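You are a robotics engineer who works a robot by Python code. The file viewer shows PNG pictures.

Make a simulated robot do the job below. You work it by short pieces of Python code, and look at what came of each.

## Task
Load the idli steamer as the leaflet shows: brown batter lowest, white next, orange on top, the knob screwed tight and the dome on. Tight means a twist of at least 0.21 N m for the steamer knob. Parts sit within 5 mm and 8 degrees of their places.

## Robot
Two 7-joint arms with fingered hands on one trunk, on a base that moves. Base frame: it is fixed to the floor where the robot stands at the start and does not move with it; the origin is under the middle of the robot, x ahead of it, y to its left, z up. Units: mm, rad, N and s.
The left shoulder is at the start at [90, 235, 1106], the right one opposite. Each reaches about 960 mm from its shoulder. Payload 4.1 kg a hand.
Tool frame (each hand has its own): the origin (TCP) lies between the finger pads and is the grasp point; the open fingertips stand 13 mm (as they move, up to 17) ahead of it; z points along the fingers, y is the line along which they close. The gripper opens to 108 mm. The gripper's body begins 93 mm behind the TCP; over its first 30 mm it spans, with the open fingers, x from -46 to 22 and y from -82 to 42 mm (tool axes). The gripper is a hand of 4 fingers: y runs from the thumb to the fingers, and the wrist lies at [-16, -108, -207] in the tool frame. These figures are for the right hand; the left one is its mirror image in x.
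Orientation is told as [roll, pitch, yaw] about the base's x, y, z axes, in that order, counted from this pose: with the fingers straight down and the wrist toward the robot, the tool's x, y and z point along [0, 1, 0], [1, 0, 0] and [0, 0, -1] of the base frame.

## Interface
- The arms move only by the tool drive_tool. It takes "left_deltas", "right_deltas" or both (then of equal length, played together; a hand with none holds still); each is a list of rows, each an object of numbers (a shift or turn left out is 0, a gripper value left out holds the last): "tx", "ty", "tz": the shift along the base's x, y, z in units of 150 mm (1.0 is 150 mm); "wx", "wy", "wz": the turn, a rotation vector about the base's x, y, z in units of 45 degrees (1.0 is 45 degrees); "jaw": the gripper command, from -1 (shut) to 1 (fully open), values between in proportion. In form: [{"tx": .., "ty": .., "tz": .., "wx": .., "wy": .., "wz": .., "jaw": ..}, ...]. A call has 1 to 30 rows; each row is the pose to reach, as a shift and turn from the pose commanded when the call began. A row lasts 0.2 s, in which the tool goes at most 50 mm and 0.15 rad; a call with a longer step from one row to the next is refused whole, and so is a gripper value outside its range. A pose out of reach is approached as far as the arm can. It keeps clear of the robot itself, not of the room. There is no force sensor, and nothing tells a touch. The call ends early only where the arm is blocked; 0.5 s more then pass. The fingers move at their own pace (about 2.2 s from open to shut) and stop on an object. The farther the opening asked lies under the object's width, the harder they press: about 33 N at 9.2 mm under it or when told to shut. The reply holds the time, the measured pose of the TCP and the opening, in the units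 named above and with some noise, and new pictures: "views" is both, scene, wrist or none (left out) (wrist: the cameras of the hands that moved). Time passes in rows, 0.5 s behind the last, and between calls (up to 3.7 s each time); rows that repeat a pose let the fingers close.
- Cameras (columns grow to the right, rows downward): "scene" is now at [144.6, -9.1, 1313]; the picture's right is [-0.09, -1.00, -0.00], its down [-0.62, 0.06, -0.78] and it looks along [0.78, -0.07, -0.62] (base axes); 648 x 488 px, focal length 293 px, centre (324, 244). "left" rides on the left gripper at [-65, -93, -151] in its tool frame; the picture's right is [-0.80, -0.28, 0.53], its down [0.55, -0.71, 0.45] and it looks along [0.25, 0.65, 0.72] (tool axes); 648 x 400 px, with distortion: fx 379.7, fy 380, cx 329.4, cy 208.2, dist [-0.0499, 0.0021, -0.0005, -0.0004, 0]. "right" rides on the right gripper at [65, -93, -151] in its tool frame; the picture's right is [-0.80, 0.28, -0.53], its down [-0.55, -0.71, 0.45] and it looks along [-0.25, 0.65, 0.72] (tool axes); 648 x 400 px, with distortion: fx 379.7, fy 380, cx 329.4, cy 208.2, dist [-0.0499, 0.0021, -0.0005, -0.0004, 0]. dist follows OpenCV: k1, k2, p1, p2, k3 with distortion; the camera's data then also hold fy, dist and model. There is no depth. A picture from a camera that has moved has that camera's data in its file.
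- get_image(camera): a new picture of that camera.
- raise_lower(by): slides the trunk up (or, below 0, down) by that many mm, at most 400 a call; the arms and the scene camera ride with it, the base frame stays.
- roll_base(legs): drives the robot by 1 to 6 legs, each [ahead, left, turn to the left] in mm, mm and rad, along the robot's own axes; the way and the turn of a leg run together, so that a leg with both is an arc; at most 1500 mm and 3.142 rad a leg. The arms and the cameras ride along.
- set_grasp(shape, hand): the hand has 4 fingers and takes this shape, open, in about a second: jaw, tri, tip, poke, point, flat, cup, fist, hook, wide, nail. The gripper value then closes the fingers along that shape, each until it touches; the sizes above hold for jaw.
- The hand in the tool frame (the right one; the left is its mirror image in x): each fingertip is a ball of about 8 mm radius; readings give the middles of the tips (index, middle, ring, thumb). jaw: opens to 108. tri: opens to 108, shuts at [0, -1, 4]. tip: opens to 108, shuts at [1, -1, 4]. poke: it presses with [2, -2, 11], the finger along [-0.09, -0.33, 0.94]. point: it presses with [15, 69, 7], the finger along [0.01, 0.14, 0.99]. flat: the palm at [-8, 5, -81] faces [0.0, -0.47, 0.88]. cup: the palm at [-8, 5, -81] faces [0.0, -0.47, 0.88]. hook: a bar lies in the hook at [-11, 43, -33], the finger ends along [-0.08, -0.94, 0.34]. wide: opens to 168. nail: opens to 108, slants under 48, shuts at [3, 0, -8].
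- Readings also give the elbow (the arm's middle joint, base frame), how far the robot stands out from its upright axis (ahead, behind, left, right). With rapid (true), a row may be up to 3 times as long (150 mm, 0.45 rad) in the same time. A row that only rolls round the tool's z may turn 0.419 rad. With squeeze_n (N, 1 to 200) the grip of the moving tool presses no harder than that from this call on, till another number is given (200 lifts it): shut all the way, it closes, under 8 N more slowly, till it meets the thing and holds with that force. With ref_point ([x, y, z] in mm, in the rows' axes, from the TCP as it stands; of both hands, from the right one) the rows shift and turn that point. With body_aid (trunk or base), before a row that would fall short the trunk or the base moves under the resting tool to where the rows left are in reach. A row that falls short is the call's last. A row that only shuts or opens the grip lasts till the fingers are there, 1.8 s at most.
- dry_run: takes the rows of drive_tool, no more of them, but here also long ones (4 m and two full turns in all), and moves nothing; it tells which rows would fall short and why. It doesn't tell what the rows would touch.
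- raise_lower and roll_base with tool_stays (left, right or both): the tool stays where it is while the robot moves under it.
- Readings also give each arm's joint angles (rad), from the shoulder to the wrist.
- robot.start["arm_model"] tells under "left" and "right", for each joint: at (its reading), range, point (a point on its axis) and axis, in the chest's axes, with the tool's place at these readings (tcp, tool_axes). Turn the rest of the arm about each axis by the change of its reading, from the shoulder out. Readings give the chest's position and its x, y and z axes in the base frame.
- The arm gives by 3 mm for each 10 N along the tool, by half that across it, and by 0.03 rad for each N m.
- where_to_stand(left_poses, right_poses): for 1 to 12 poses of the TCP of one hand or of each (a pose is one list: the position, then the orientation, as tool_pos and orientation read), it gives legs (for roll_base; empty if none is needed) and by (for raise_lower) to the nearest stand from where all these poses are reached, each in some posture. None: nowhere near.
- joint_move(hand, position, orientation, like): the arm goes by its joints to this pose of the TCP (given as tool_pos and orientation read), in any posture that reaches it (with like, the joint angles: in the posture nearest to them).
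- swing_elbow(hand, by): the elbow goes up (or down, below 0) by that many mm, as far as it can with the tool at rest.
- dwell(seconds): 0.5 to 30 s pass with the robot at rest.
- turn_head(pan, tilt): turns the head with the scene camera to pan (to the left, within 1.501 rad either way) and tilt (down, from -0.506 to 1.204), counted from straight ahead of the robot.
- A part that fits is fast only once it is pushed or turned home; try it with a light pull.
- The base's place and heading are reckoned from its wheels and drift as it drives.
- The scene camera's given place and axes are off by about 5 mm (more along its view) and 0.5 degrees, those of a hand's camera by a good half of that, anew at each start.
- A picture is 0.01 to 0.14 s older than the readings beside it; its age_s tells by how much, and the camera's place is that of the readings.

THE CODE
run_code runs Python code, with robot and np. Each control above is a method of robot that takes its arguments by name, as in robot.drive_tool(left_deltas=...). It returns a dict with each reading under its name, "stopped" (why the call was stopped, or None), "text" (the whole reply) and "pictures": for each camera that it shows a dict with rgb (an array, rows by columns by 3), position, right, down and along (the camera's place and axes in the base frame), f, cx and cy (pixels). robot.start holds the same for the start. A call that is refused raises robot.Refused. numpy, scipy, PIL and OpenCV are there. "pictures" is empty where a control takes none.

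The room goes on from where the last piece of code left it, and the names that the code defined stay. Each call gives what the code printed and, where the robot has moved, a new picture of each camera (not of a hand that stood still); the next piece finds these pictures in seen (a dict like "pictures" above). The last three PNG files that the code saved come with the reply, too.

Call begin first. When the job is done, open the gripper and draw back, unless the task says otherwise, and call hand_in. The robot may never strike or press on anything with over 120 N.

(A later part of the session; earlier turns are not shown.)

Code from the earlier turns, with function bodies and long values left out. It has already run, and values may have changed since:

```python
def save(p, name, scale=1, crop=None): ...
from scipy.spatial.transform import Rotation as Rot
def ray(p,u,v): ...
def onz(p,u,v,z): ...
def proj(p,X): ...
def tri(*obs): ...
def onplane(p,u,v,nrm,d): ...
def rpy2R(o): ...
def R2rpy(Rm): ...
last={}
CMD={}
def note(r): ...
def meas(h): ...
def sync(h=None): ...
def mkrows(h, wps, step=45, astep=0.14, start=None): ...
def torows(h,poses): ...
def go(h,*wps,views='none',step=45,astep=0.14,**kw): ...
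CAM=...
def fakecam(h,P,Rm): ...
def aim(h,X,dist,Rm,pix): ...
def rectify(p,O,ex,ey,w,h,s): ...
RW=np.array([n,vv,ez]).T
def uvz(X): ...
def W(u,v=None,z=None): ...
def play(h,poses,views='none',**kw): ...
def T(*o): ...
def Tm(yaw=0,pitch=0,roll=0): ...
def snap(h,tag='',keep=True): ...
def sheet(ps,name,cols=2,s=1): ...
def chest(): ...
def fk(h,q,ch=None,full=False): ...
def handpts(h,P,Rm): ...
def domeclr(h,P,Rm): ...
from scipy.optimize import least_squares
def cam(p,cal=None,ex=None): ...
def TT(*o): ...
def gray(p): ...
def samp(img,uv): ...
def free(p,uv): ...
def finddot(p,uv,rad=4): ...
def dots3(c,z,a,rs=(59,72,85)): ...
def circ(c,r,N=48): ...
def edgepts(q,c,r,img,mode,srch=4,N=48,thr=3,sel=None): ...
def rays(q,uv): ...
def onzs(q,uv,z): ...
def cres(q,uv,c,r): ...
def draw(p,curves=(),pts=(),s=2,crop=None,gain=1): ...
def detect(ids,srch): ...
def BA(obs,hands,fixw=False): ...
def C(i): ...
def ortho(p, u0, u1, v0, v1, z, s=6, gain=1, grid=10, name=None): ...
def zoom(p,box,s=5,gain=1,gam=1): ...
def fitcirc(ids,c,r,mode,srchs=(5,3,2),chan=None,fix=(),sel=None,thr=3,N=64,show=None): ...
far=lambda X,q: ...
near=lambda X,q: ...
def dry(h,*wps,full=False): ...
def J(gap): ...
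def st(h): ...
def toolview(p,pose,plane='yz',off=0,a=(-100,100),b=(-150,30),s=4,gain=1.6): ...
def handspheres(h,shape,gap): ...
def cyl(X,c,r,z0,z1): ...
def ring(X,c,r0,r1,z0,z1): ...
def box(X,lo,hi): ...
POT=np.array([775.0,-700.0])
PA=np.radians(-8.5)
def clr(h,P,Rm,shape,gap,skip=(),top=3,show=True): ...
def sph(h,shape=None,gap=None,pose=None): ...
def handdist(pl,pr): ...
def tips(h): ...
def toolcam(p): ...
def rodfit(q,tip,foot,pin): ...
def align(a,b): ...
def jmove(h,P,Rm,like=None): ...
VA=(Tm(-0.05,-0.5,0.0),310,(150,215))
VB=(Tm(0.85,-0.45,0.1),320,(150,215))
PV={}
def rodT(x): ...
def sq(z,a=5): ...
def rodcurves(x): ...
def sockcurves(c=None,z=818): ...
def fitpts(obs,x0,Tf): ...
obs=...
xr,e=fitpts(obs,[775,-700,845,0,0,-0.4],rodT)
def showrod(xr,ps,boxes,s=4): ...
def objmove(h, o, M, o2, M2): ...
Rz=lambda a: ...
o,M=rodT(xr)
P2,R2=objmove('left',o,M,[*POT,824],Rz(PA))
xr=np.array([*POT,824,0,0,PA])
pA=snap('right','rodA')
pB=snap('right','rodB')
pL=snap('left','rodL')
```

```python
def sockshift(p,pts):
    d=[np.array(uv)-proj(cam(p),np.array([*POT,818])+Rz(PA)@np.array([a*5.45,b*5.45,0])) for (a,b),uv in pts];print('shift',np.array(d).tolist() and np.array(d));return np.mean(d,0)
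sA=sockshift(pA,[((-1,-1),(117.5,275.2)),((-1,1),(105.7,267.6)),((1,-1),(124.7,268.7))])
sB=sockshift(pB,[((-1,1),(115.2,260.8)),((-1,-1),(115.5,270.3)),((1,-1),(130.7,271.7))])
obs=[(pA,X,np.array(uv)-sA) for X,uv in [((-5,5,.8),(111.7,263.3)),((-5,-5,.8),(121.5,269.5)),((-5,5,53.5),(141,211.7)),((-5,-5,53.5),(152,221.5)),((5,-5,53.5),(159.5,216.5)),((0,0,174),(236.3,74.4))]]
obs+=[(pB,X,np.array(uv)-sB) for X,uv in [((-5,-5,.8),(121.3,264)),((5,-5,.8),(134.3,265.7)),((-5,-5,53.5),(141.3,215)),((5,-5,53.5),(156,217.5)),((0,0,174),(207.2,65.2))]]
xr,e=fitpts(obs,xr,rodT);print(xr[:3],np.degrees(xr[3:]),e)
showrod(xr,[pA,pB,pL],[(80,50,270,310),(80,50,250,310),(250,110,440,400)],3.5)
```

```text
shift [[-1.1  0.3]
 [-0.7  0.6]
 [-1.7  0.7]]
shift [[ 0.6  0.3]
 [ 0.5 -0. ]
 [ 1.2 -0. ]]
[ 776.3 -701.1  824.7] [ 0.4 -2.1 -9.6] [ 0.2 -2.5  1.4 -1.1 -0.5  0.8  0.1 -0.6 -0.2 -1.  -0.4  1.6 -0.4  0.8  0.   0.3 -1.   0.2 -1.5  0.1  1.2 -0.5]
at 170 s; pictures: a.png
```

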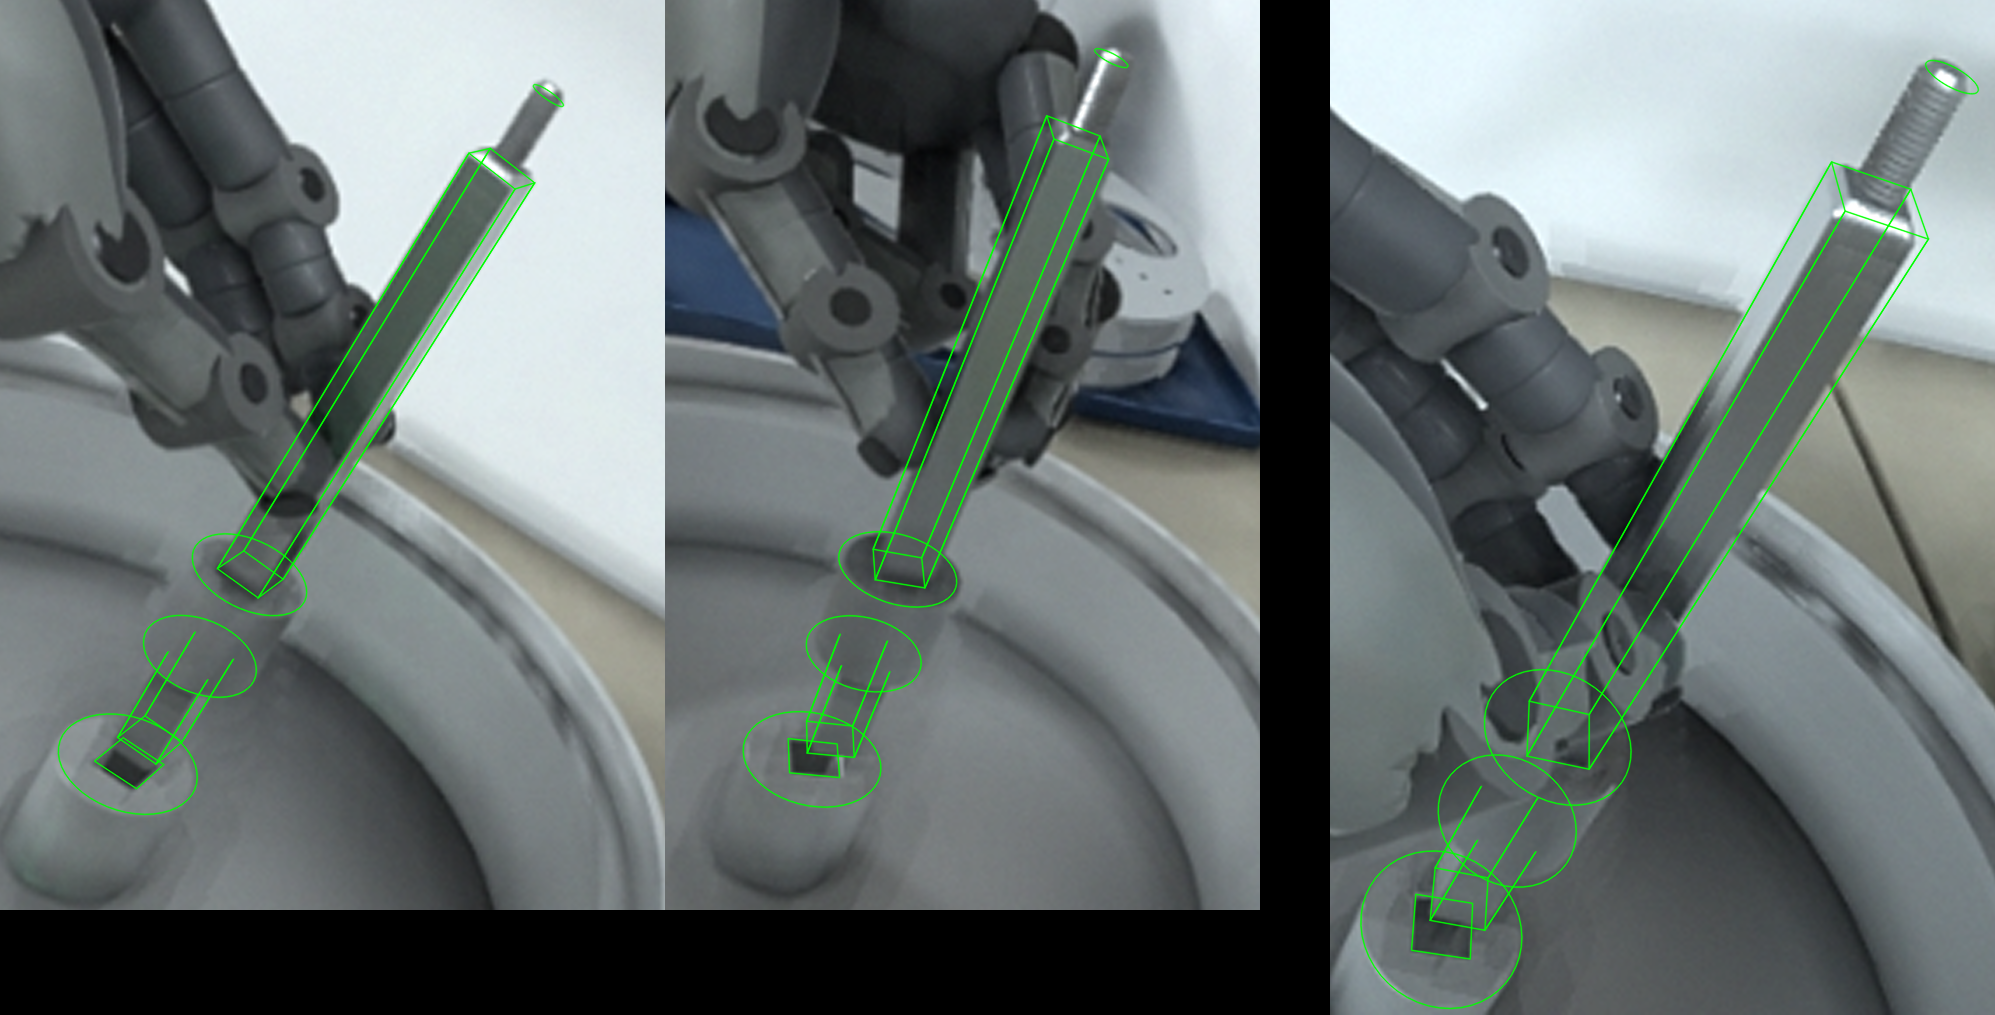

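```python
o,M=rodT(xr);P2,R2=objmove('left',o,M,[*POT,820.5],Rz(PA))
go('left',(P2+[0,0,4],R2),(P2,R2),step=4,astep=0.03);note(robot.dwell(seconds=0.5));st('left')
xr=np.array([*POT,820.5,0,0,PA])
pB=snap('right','rodB');pL=snap('left','rodL')
go('right',(W(720,-850,980),Tm(0.4,-0.5)),PV['A']);note(robot.dwell(seconds=0.5));pA=snap('right','rodA')
showrod(xr,[pA,pB,pL],[(80,50,270,310),(80,50,250,310),(250,110,440,400)],3.5)
sheet([zoom(pA,(90,230,150,290),10,1.6),zoom(pB,(90,230,150,290),10,1.6),zoom(pL,(255,340,315,400),10,1.6)],'b.png',3)
```

```text
left uvz [ 775.6 -694.1  906. ] err [-0.8 -0.1 -0.8] rot [-0.1  0.  -0.1] gap 2.9 q [0.73, 0.0, -1.01, 1.07, -0.24, -0.48, 2.13] elb [ 411. -274. 1027.]
at 174 s; pictures: scene, right, left, a.png, b.png
```

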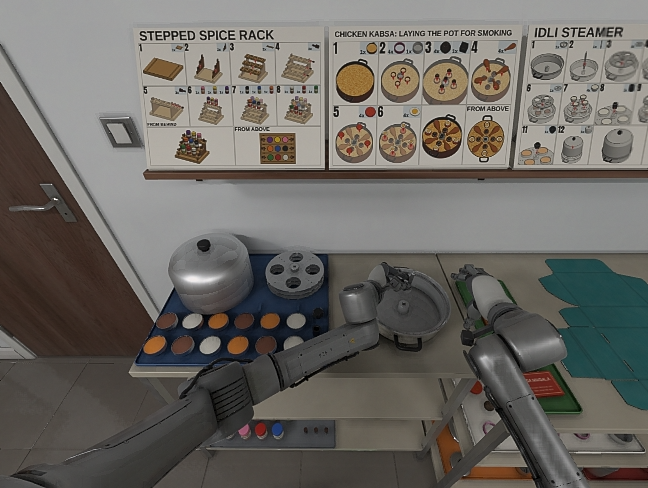

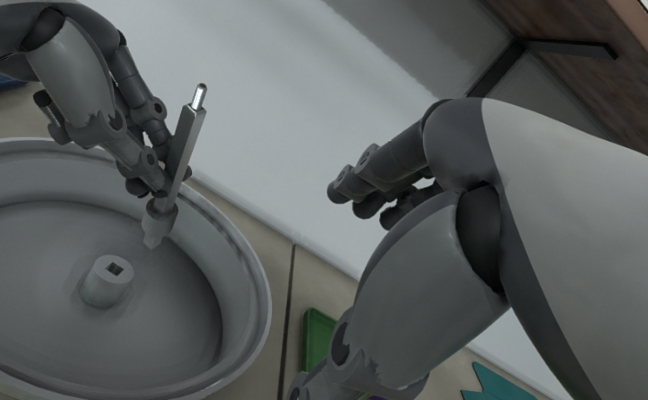

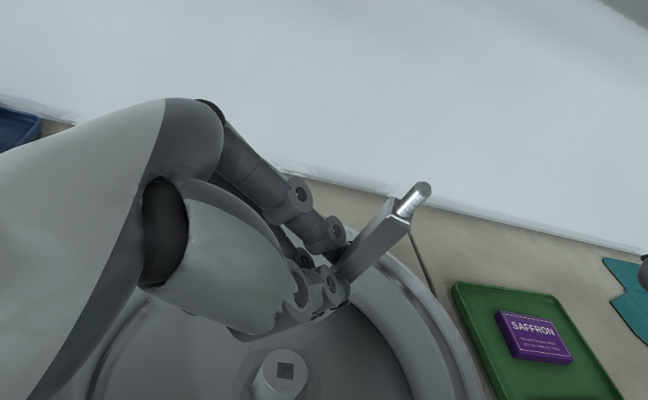

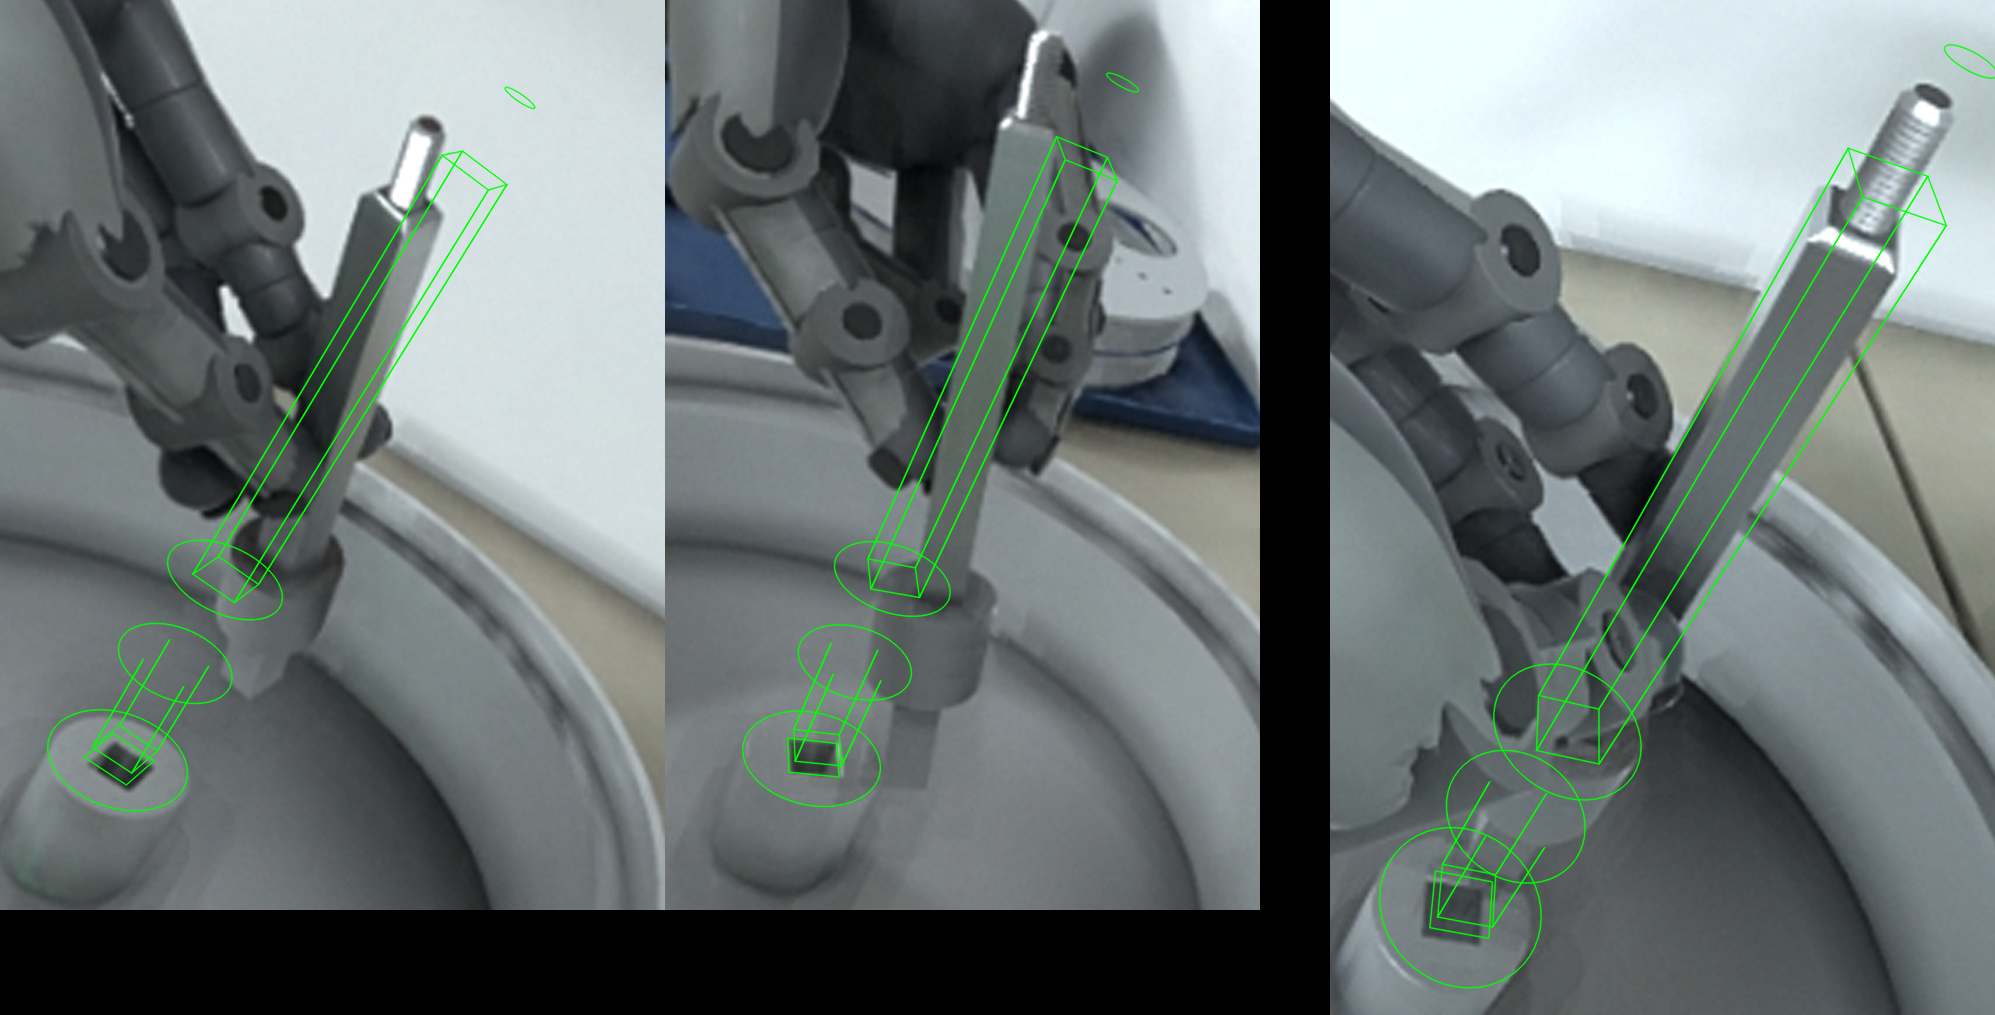

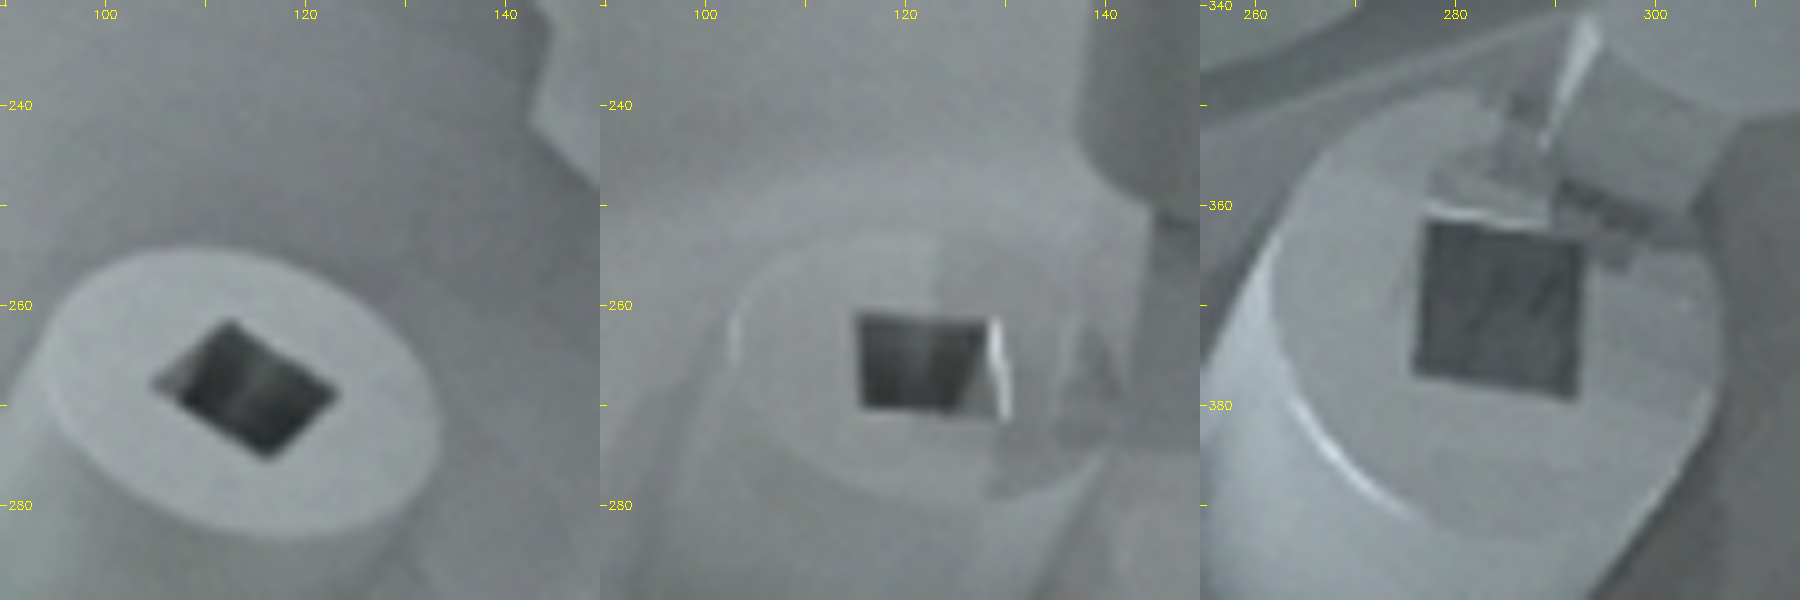

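```python
p0=snap('left','rod');print(last['left_fingertips'])
go('left',(CMD['left'][0]+[0,0,6],None,-1),squeeze_n=15);print(last['left_fingertips'],last['left_finger_gap'])
p1=snap('left','rod');note(robot.dwell(seconds=1.5));p2=snap('left','rod');print(last['left_fingertips']);pA=snap('right','rod')
sheet([zoom(p,(250,150,450,380),2.4,1.4) for p in (p0,p1,p2)]+[zoom(pA,(70,60,270,290),2.4,1.4)],'a.png',4)
```

```text
[[-13.6, 8.8, 6.3], [11.0, -9.1, -2.7], [28.3, -3.8, -70.8], [-1.5, -6.2, 3.2]]
[[-14.4, 6.6, 6.2], [10.9, -7.9, -4.0], [28.3, -3.8, -70.8], [-0.5, -6.8, 2.4]] 0.2
[[-14.4, 6.6, 6.2], [10.8, -6.8, -1.6], [28.3, -3.8, -70.8], [-0.1, -6.8, 3.9]]
at 177 s; pictures: scene, left, a.png
```

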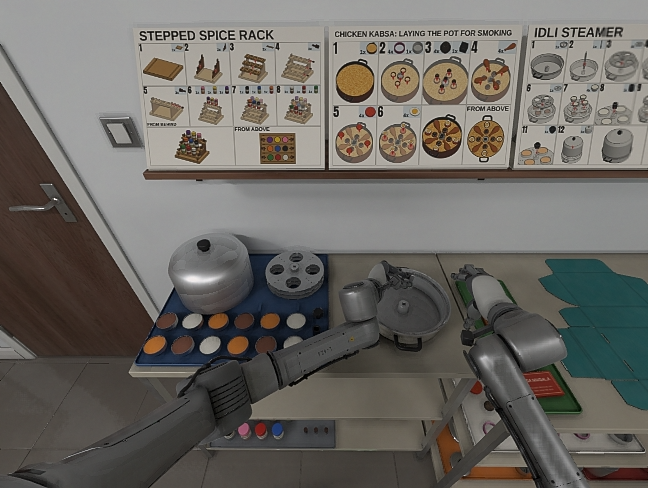

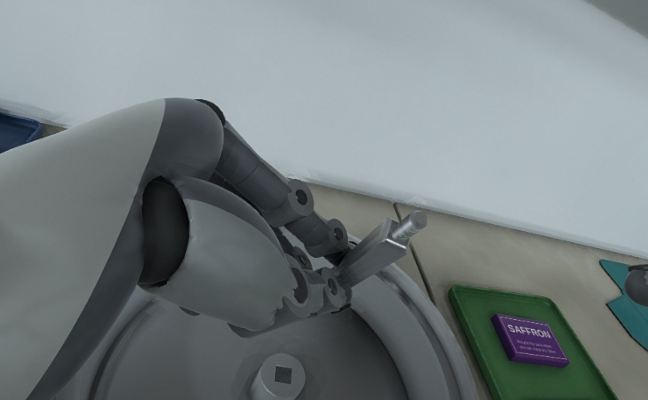

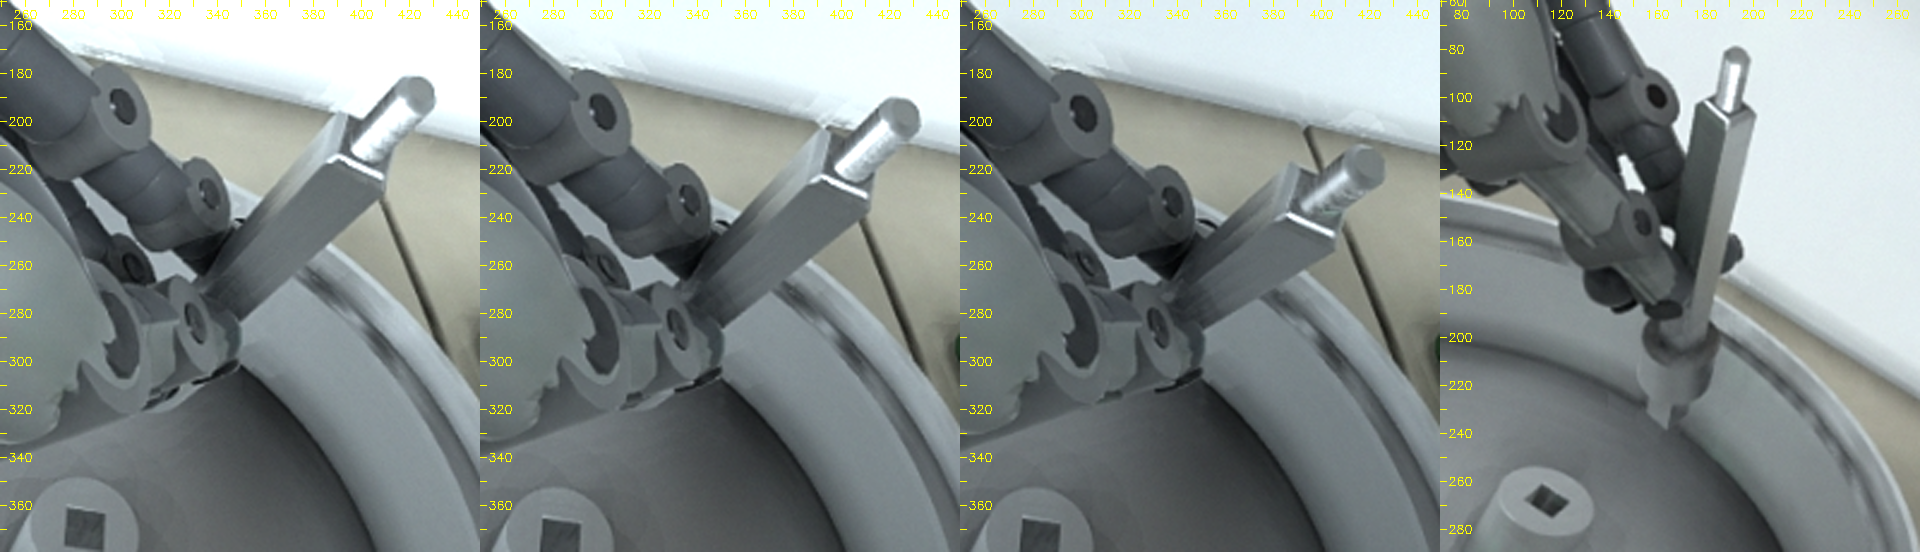

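```python
obs=[(pA,(0,0,174),(193.3,82.4)),(pA,(-5,-5,157.2),(189,110.3)),(pA,(-5,-5,53.5),(173.7,202.4)),(pA,(-5,-5,.8),(164,237.8)),
(p2,(0,0,174),(419.5,217.4)),(p2,(-5,5,157.2),(386.2,240.3)),(p2,(-5,-5,157.2),(405,249.5)),(p2,(5,5,157.2),(390,217))]
xr,e=fitpts(obs,[830,-715,850,-0.2,-0.7,-0.3],rodT);print(xr[:3],np.degrees(xr[3:]),e)
o,M=rodT(xr);P,Rm=meas('left');Mt=Rm.T@RW@M;print('rod axes in tool',np.round(Mt,2).T.tolist());print('tips in rod frame',(tips('left')-o)@M)
showrod(xr,[pA,p2],[(80,50,270,310),(250,150,440,400)],3.5)
```

```text
[ 822.8 -717.6  837.7] [ -9.7 -28.6 -21. ] [-0.  -0.2 -0.3  3.  -2.6  4.   1.5 -1.   0.9 -0.6 -5.6 -0.1  2.4  2.9 -0.8 -2.4]
rod axes in tool [[-0.64, 0.76, 0.11], [0.47, 0.51, -0.72], [-0.6, -0.41, -0.69]]
tips in rod frame [[  6.5  -0.2  92.7]
 [-20.7  10.5  88.3]
 [-37.6  70.  124. ]
 [-13.1   1.4  91.1]]
at 177 s; pictures: a.png
```

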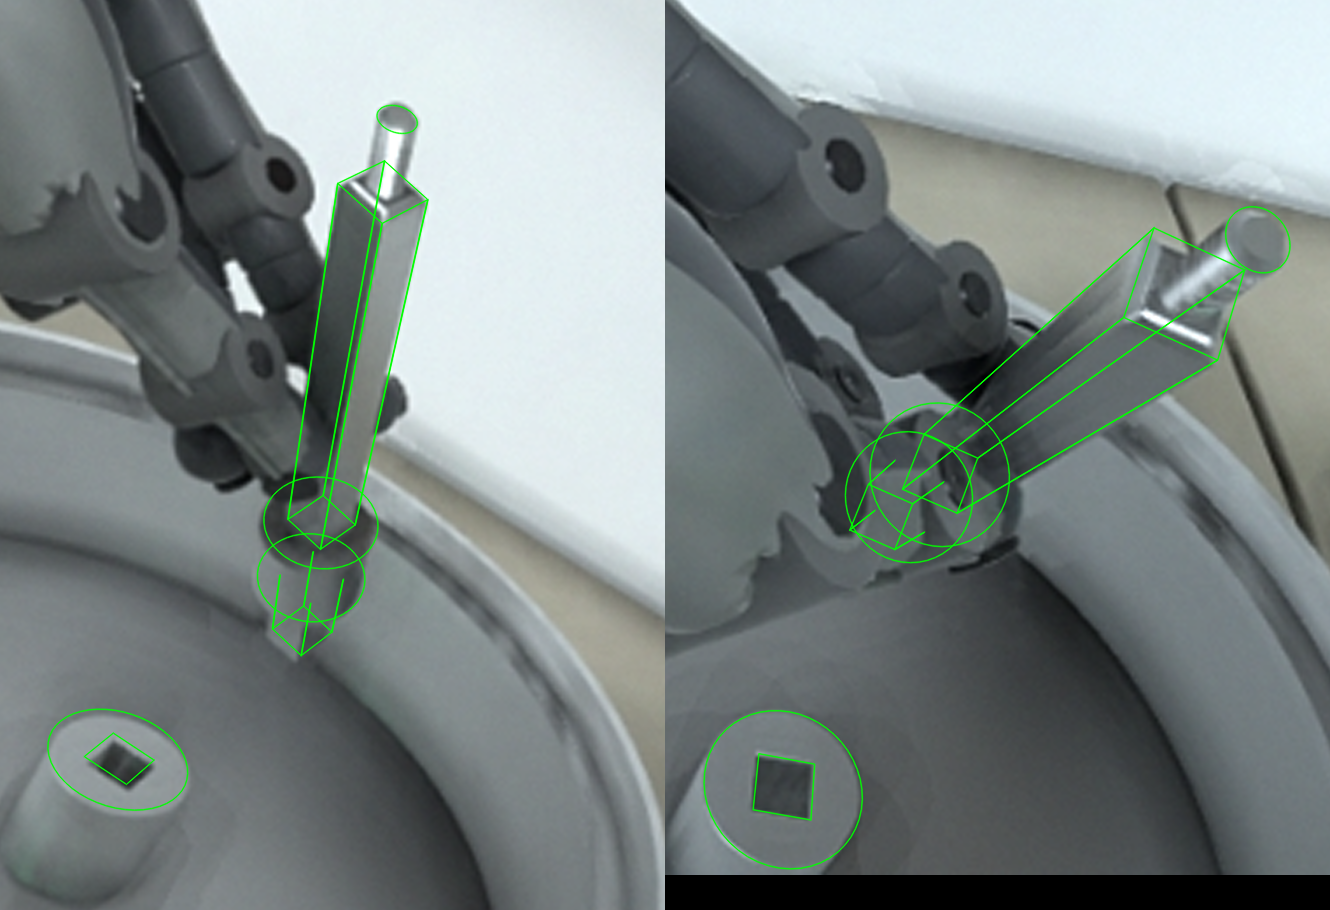

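```python
P2,R2=objmove('left',o,M,[*POT,832],Rz(PA));clr('left',P2,R2,'tri',10);print(uvz(P2),handdist((P2,R2),meas('right')))
if dry('left',(P2,R2)):
    go('left',(P2+[0,0,5],R2),(P2,R2),step=8,astep=0.05);note(robot.dwell(seconds=1));st('left');print(last['left_fingertips'])
    xr=np.array([*POT,832,0,0,PA])
    pA=snap('right','rodA');pL0=snap('left','rodL')
    go('right',(W(720,-850,980),Tm(0.4,-0.5)),PV['B']);note(robot.dwell(seconds=0.5));pB=snap('right','rodB');pL=snap('left','rodL')
    showrod(xr,[pA,pB,pL],[(80,40,270,310),(80,40,250,310),(250,150,460,400)],3.4)
    sheet([zoom(p,(270,150,470,400),3,1.4) for p in (pL0,pL)],'b.png')
```

```text
[('pot', 81.8), ('boss', 83.0), ('floor', 115.5)]
[ 769.1 -691.8  922.8] 90.88065744455677
every row is in reach
left uvz [ 768.7 -692.2  921.6] err [-0.4 -0.4 -1.2] rot [-0.2 -0.2 -0. ] gap 0.2 q [0.94, -0.01, -1.01, 1.17, 0.4, -1.07, 2.09] elb [ 459. -300. 1086.]
[[-8.1, 8.7, 6.4], [10.8, -6.8, -1.6], [28.3, -3.8, -70.8], [-0.3, -8.2, 4.0]]
at 183 s; pictures: scene, right, left, b.png
```

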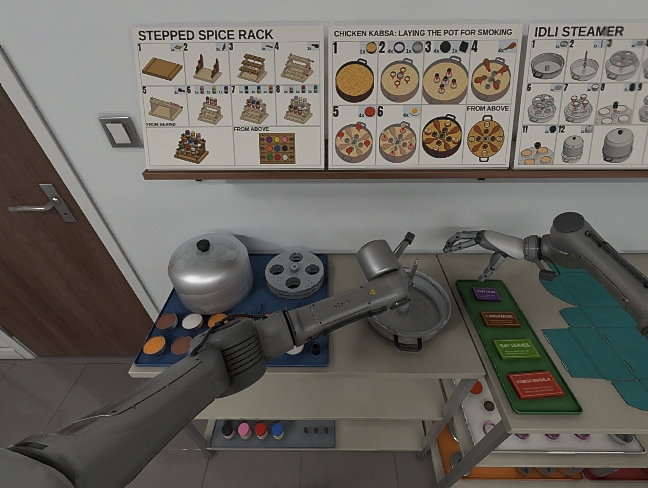

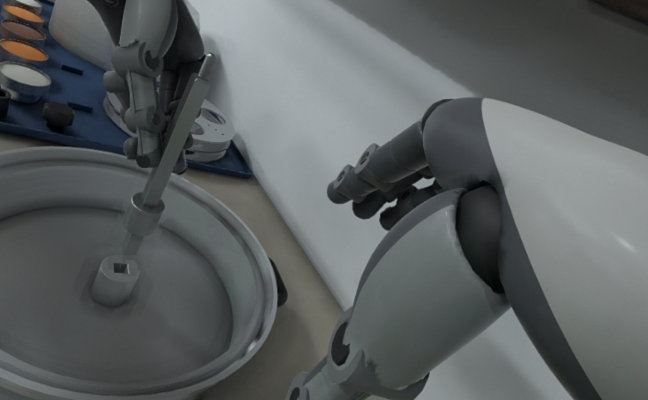

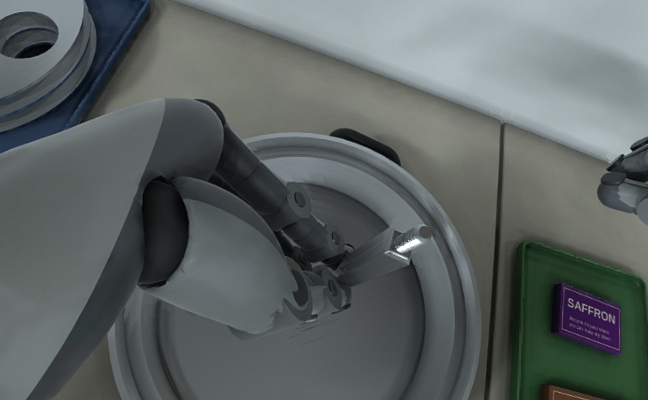

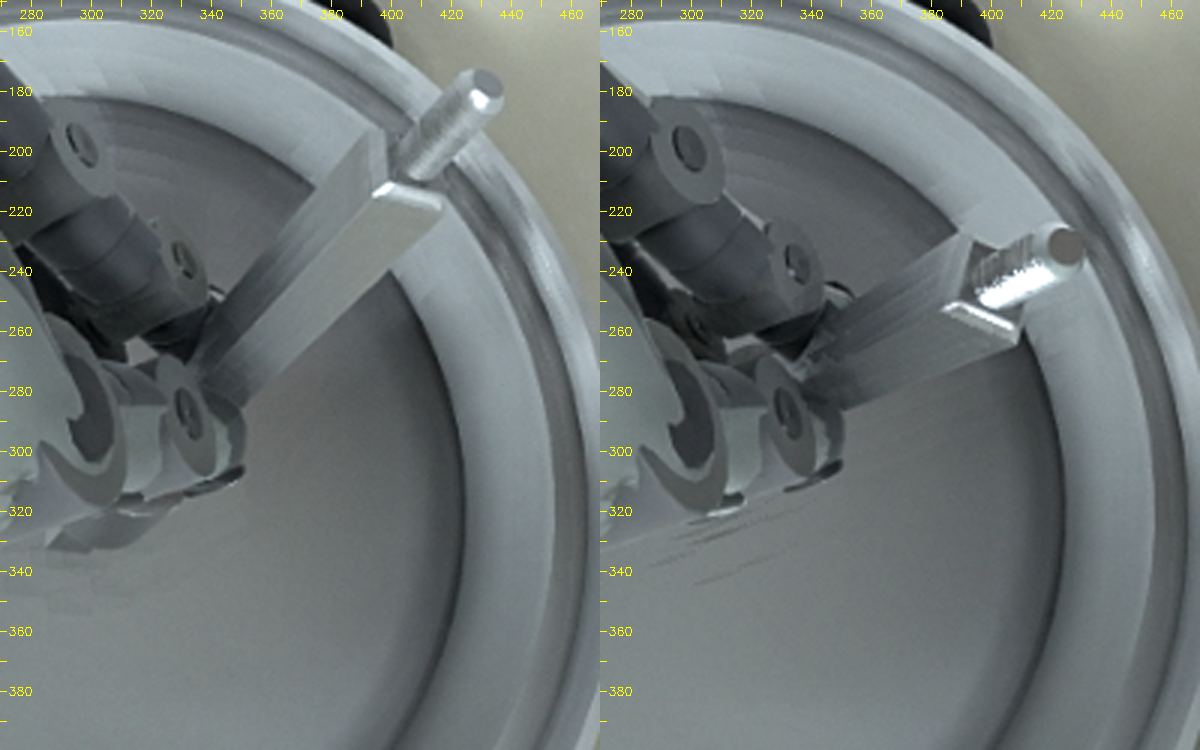

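```python
ps=[]
for i in range(8):
    note(robot.dwell(seconds=0.5));print(last['clock'],last['left_fingertips'][0],last['left_fingertips'][3]);ps.append(snap('right','rod',keep=False))
sheet([zoom(p,(90,40,230,300),1.6,1.4) for p in ps],'b.png',8)
```

```text
183.9 [-12.7, 5.6, 5.3] [-1.0, -6.2, 3.6]
184.4 [-11.9, 7.3, 6.1] [-1.0, -6.2, 3.6]
184.9 [-12.9, 7.3, 6.0] [-1.0, -6.2, 3.6]
185.4 [-12.9, 7.3, 6.0] [-1.0, -6.2, 3.6]
185.9 [-10.9, 8.7, 6.2] [-1.0, -6.2, 3.6]
186.4 [-12.8, 7.2, 6.6] [-0.8, -5.6, 3.6]
187.0 [-10.1, 8.7, 6.0] [-0.8, -5.6, 3.6]
187.5 [-10.4, 7.1, 5.9] [-0.7, -7.5, 2.6]
at 187 s; pictures: scene, b.png
```

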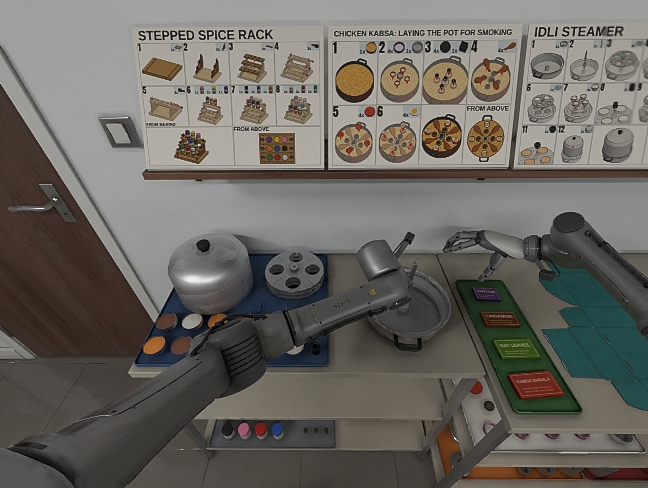

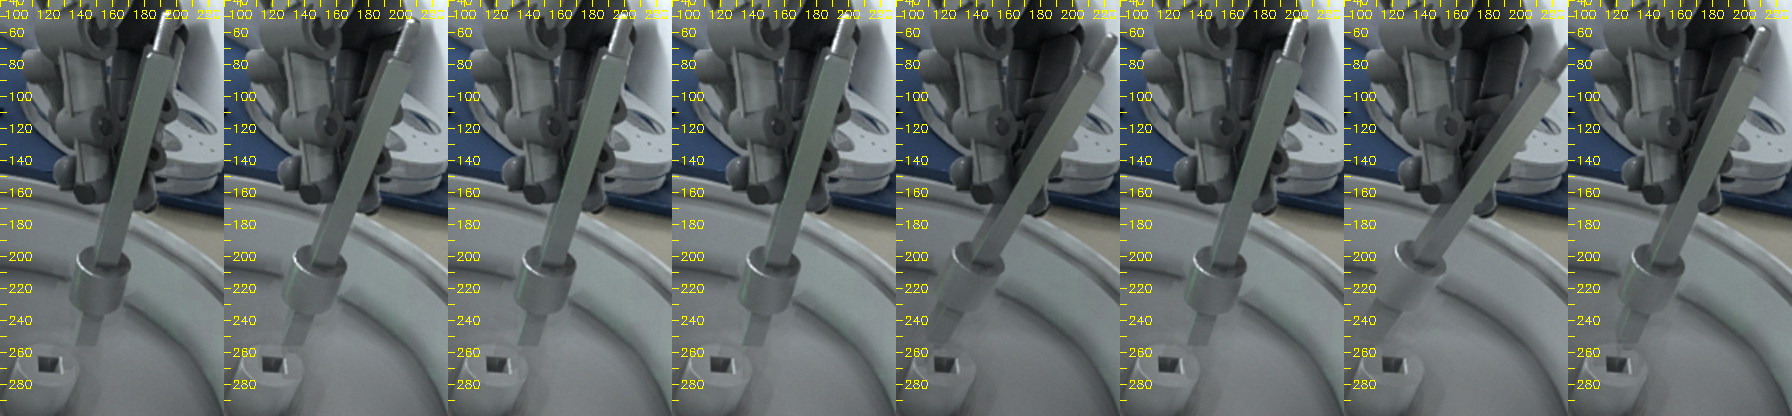

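```python
Pc,Rc=CMD['left']
go('left',(Pc+W(0,48,0),Rc),(Pc+W(0,48,-30),Rc),step=12)
go('left',(None,None,-1),squeeze_n=200)
ps=[]
for i in range(8):
    note(robot.dwell(seconds=0.5));print(last['clock'],last['left_fingertips'][0],last['left_fingertips'][3]);ps.append(snap('right','rod',keep=False))
sheet([zoom(p,(60,40,200,300),1.6,1.4) for p in ps],'b.png',8)
```

```text
190.6 [-12.7, 7.4, 5.5] [-2.0, -4.0, 3.2]
191.1 [-12.7, 7.4, 5.5] [-2.0, -4.0, 3.2]
191.6 [-13.0, 7.8, 6.3] [-1.7, -3.7, 1.6]
192.1 [-13.0, 7.8, 6.3] [-1.7, -3.7, 1.6]
192.6 [-13.0, 7.8, 6.3] [-1.7, -3.7, 1.6]
193.1 [-13.0, 7.8, 6.3] [-2.0, -4.0, 2.2]
193.6 [-13.0, 7.8, 6.3] [-2.0, -4.0, 2.2]
194.2 [-11.1, 7.6, 6.2] [-2.0, -4.0, 2.2]
at 194 s; pictures: scene, left, b.png
```

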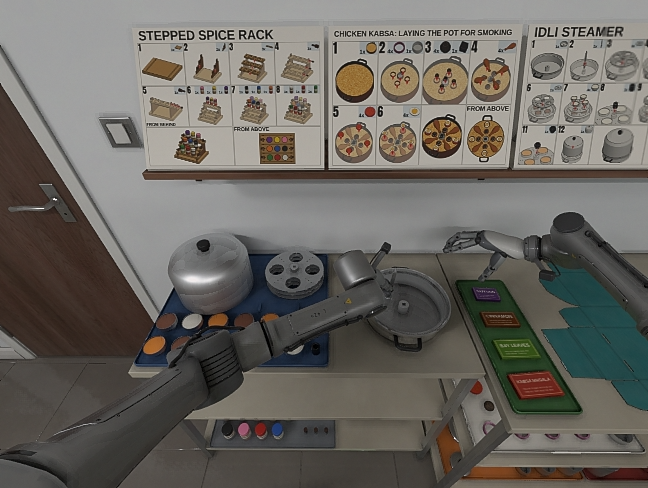

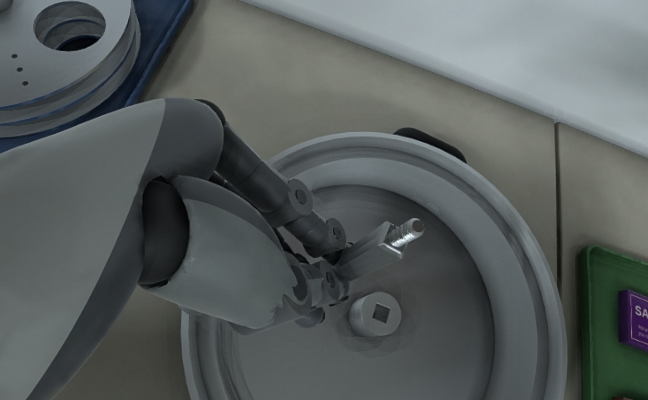

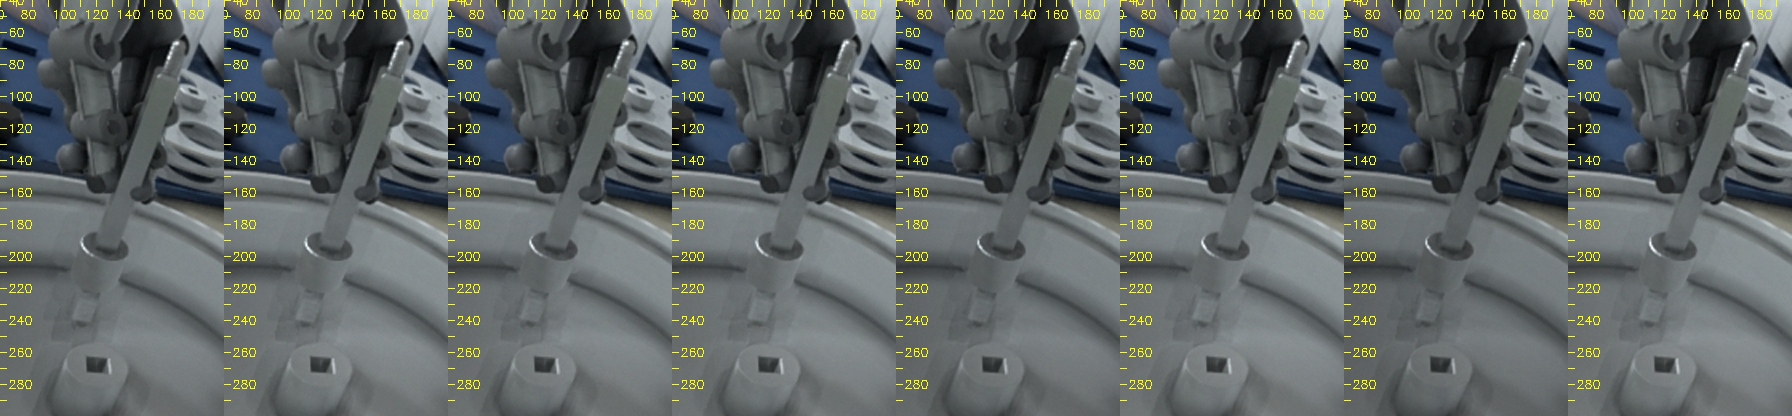

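```python
go('left',(Pc+W(0,48,0),Rc),(Pc,Rc),step=15);note(robot.dwell(seconds=0.5));st('left');print(last['left_fingertips'])
pB=snap('right','rodB');pL0=snap('left','rodL')
go('right',(W(720,-850,980),Tm(0.4,-0.5)),PV['A']);note(robot.dwell(seconds=0.5));pA=snap('right','rodA');pL=snap('left','rodL')
sheet([zoom(pA,(90,40,270,290),4.4,1.5),zoom(pB,(90,40,240,290),4.4,1.5)],'a.png')
sheet([zoom(p,(320,180,460,320),4,1.4) for p in (pL0,pL)],'b.png')
```

```text
left uvz [ 767.3 -691.8  922. ] err [-1.8  0.1 -0.8] rot [-0.   0.1  0.1] gap 0.2 q [0.93, -0.01, -1.0, 1.18, 0.4, -1.08, 2.08] elb [ 457. -299. 1082.]
[[-11.1, 7.6, 6.2], [10.8, -13.1, -4.8], [28.0, -4.1, -71.4], [-2.0, -4.0, 2.2]]
at 199 s; pictures: scene, right, left, a.png, b.png
```

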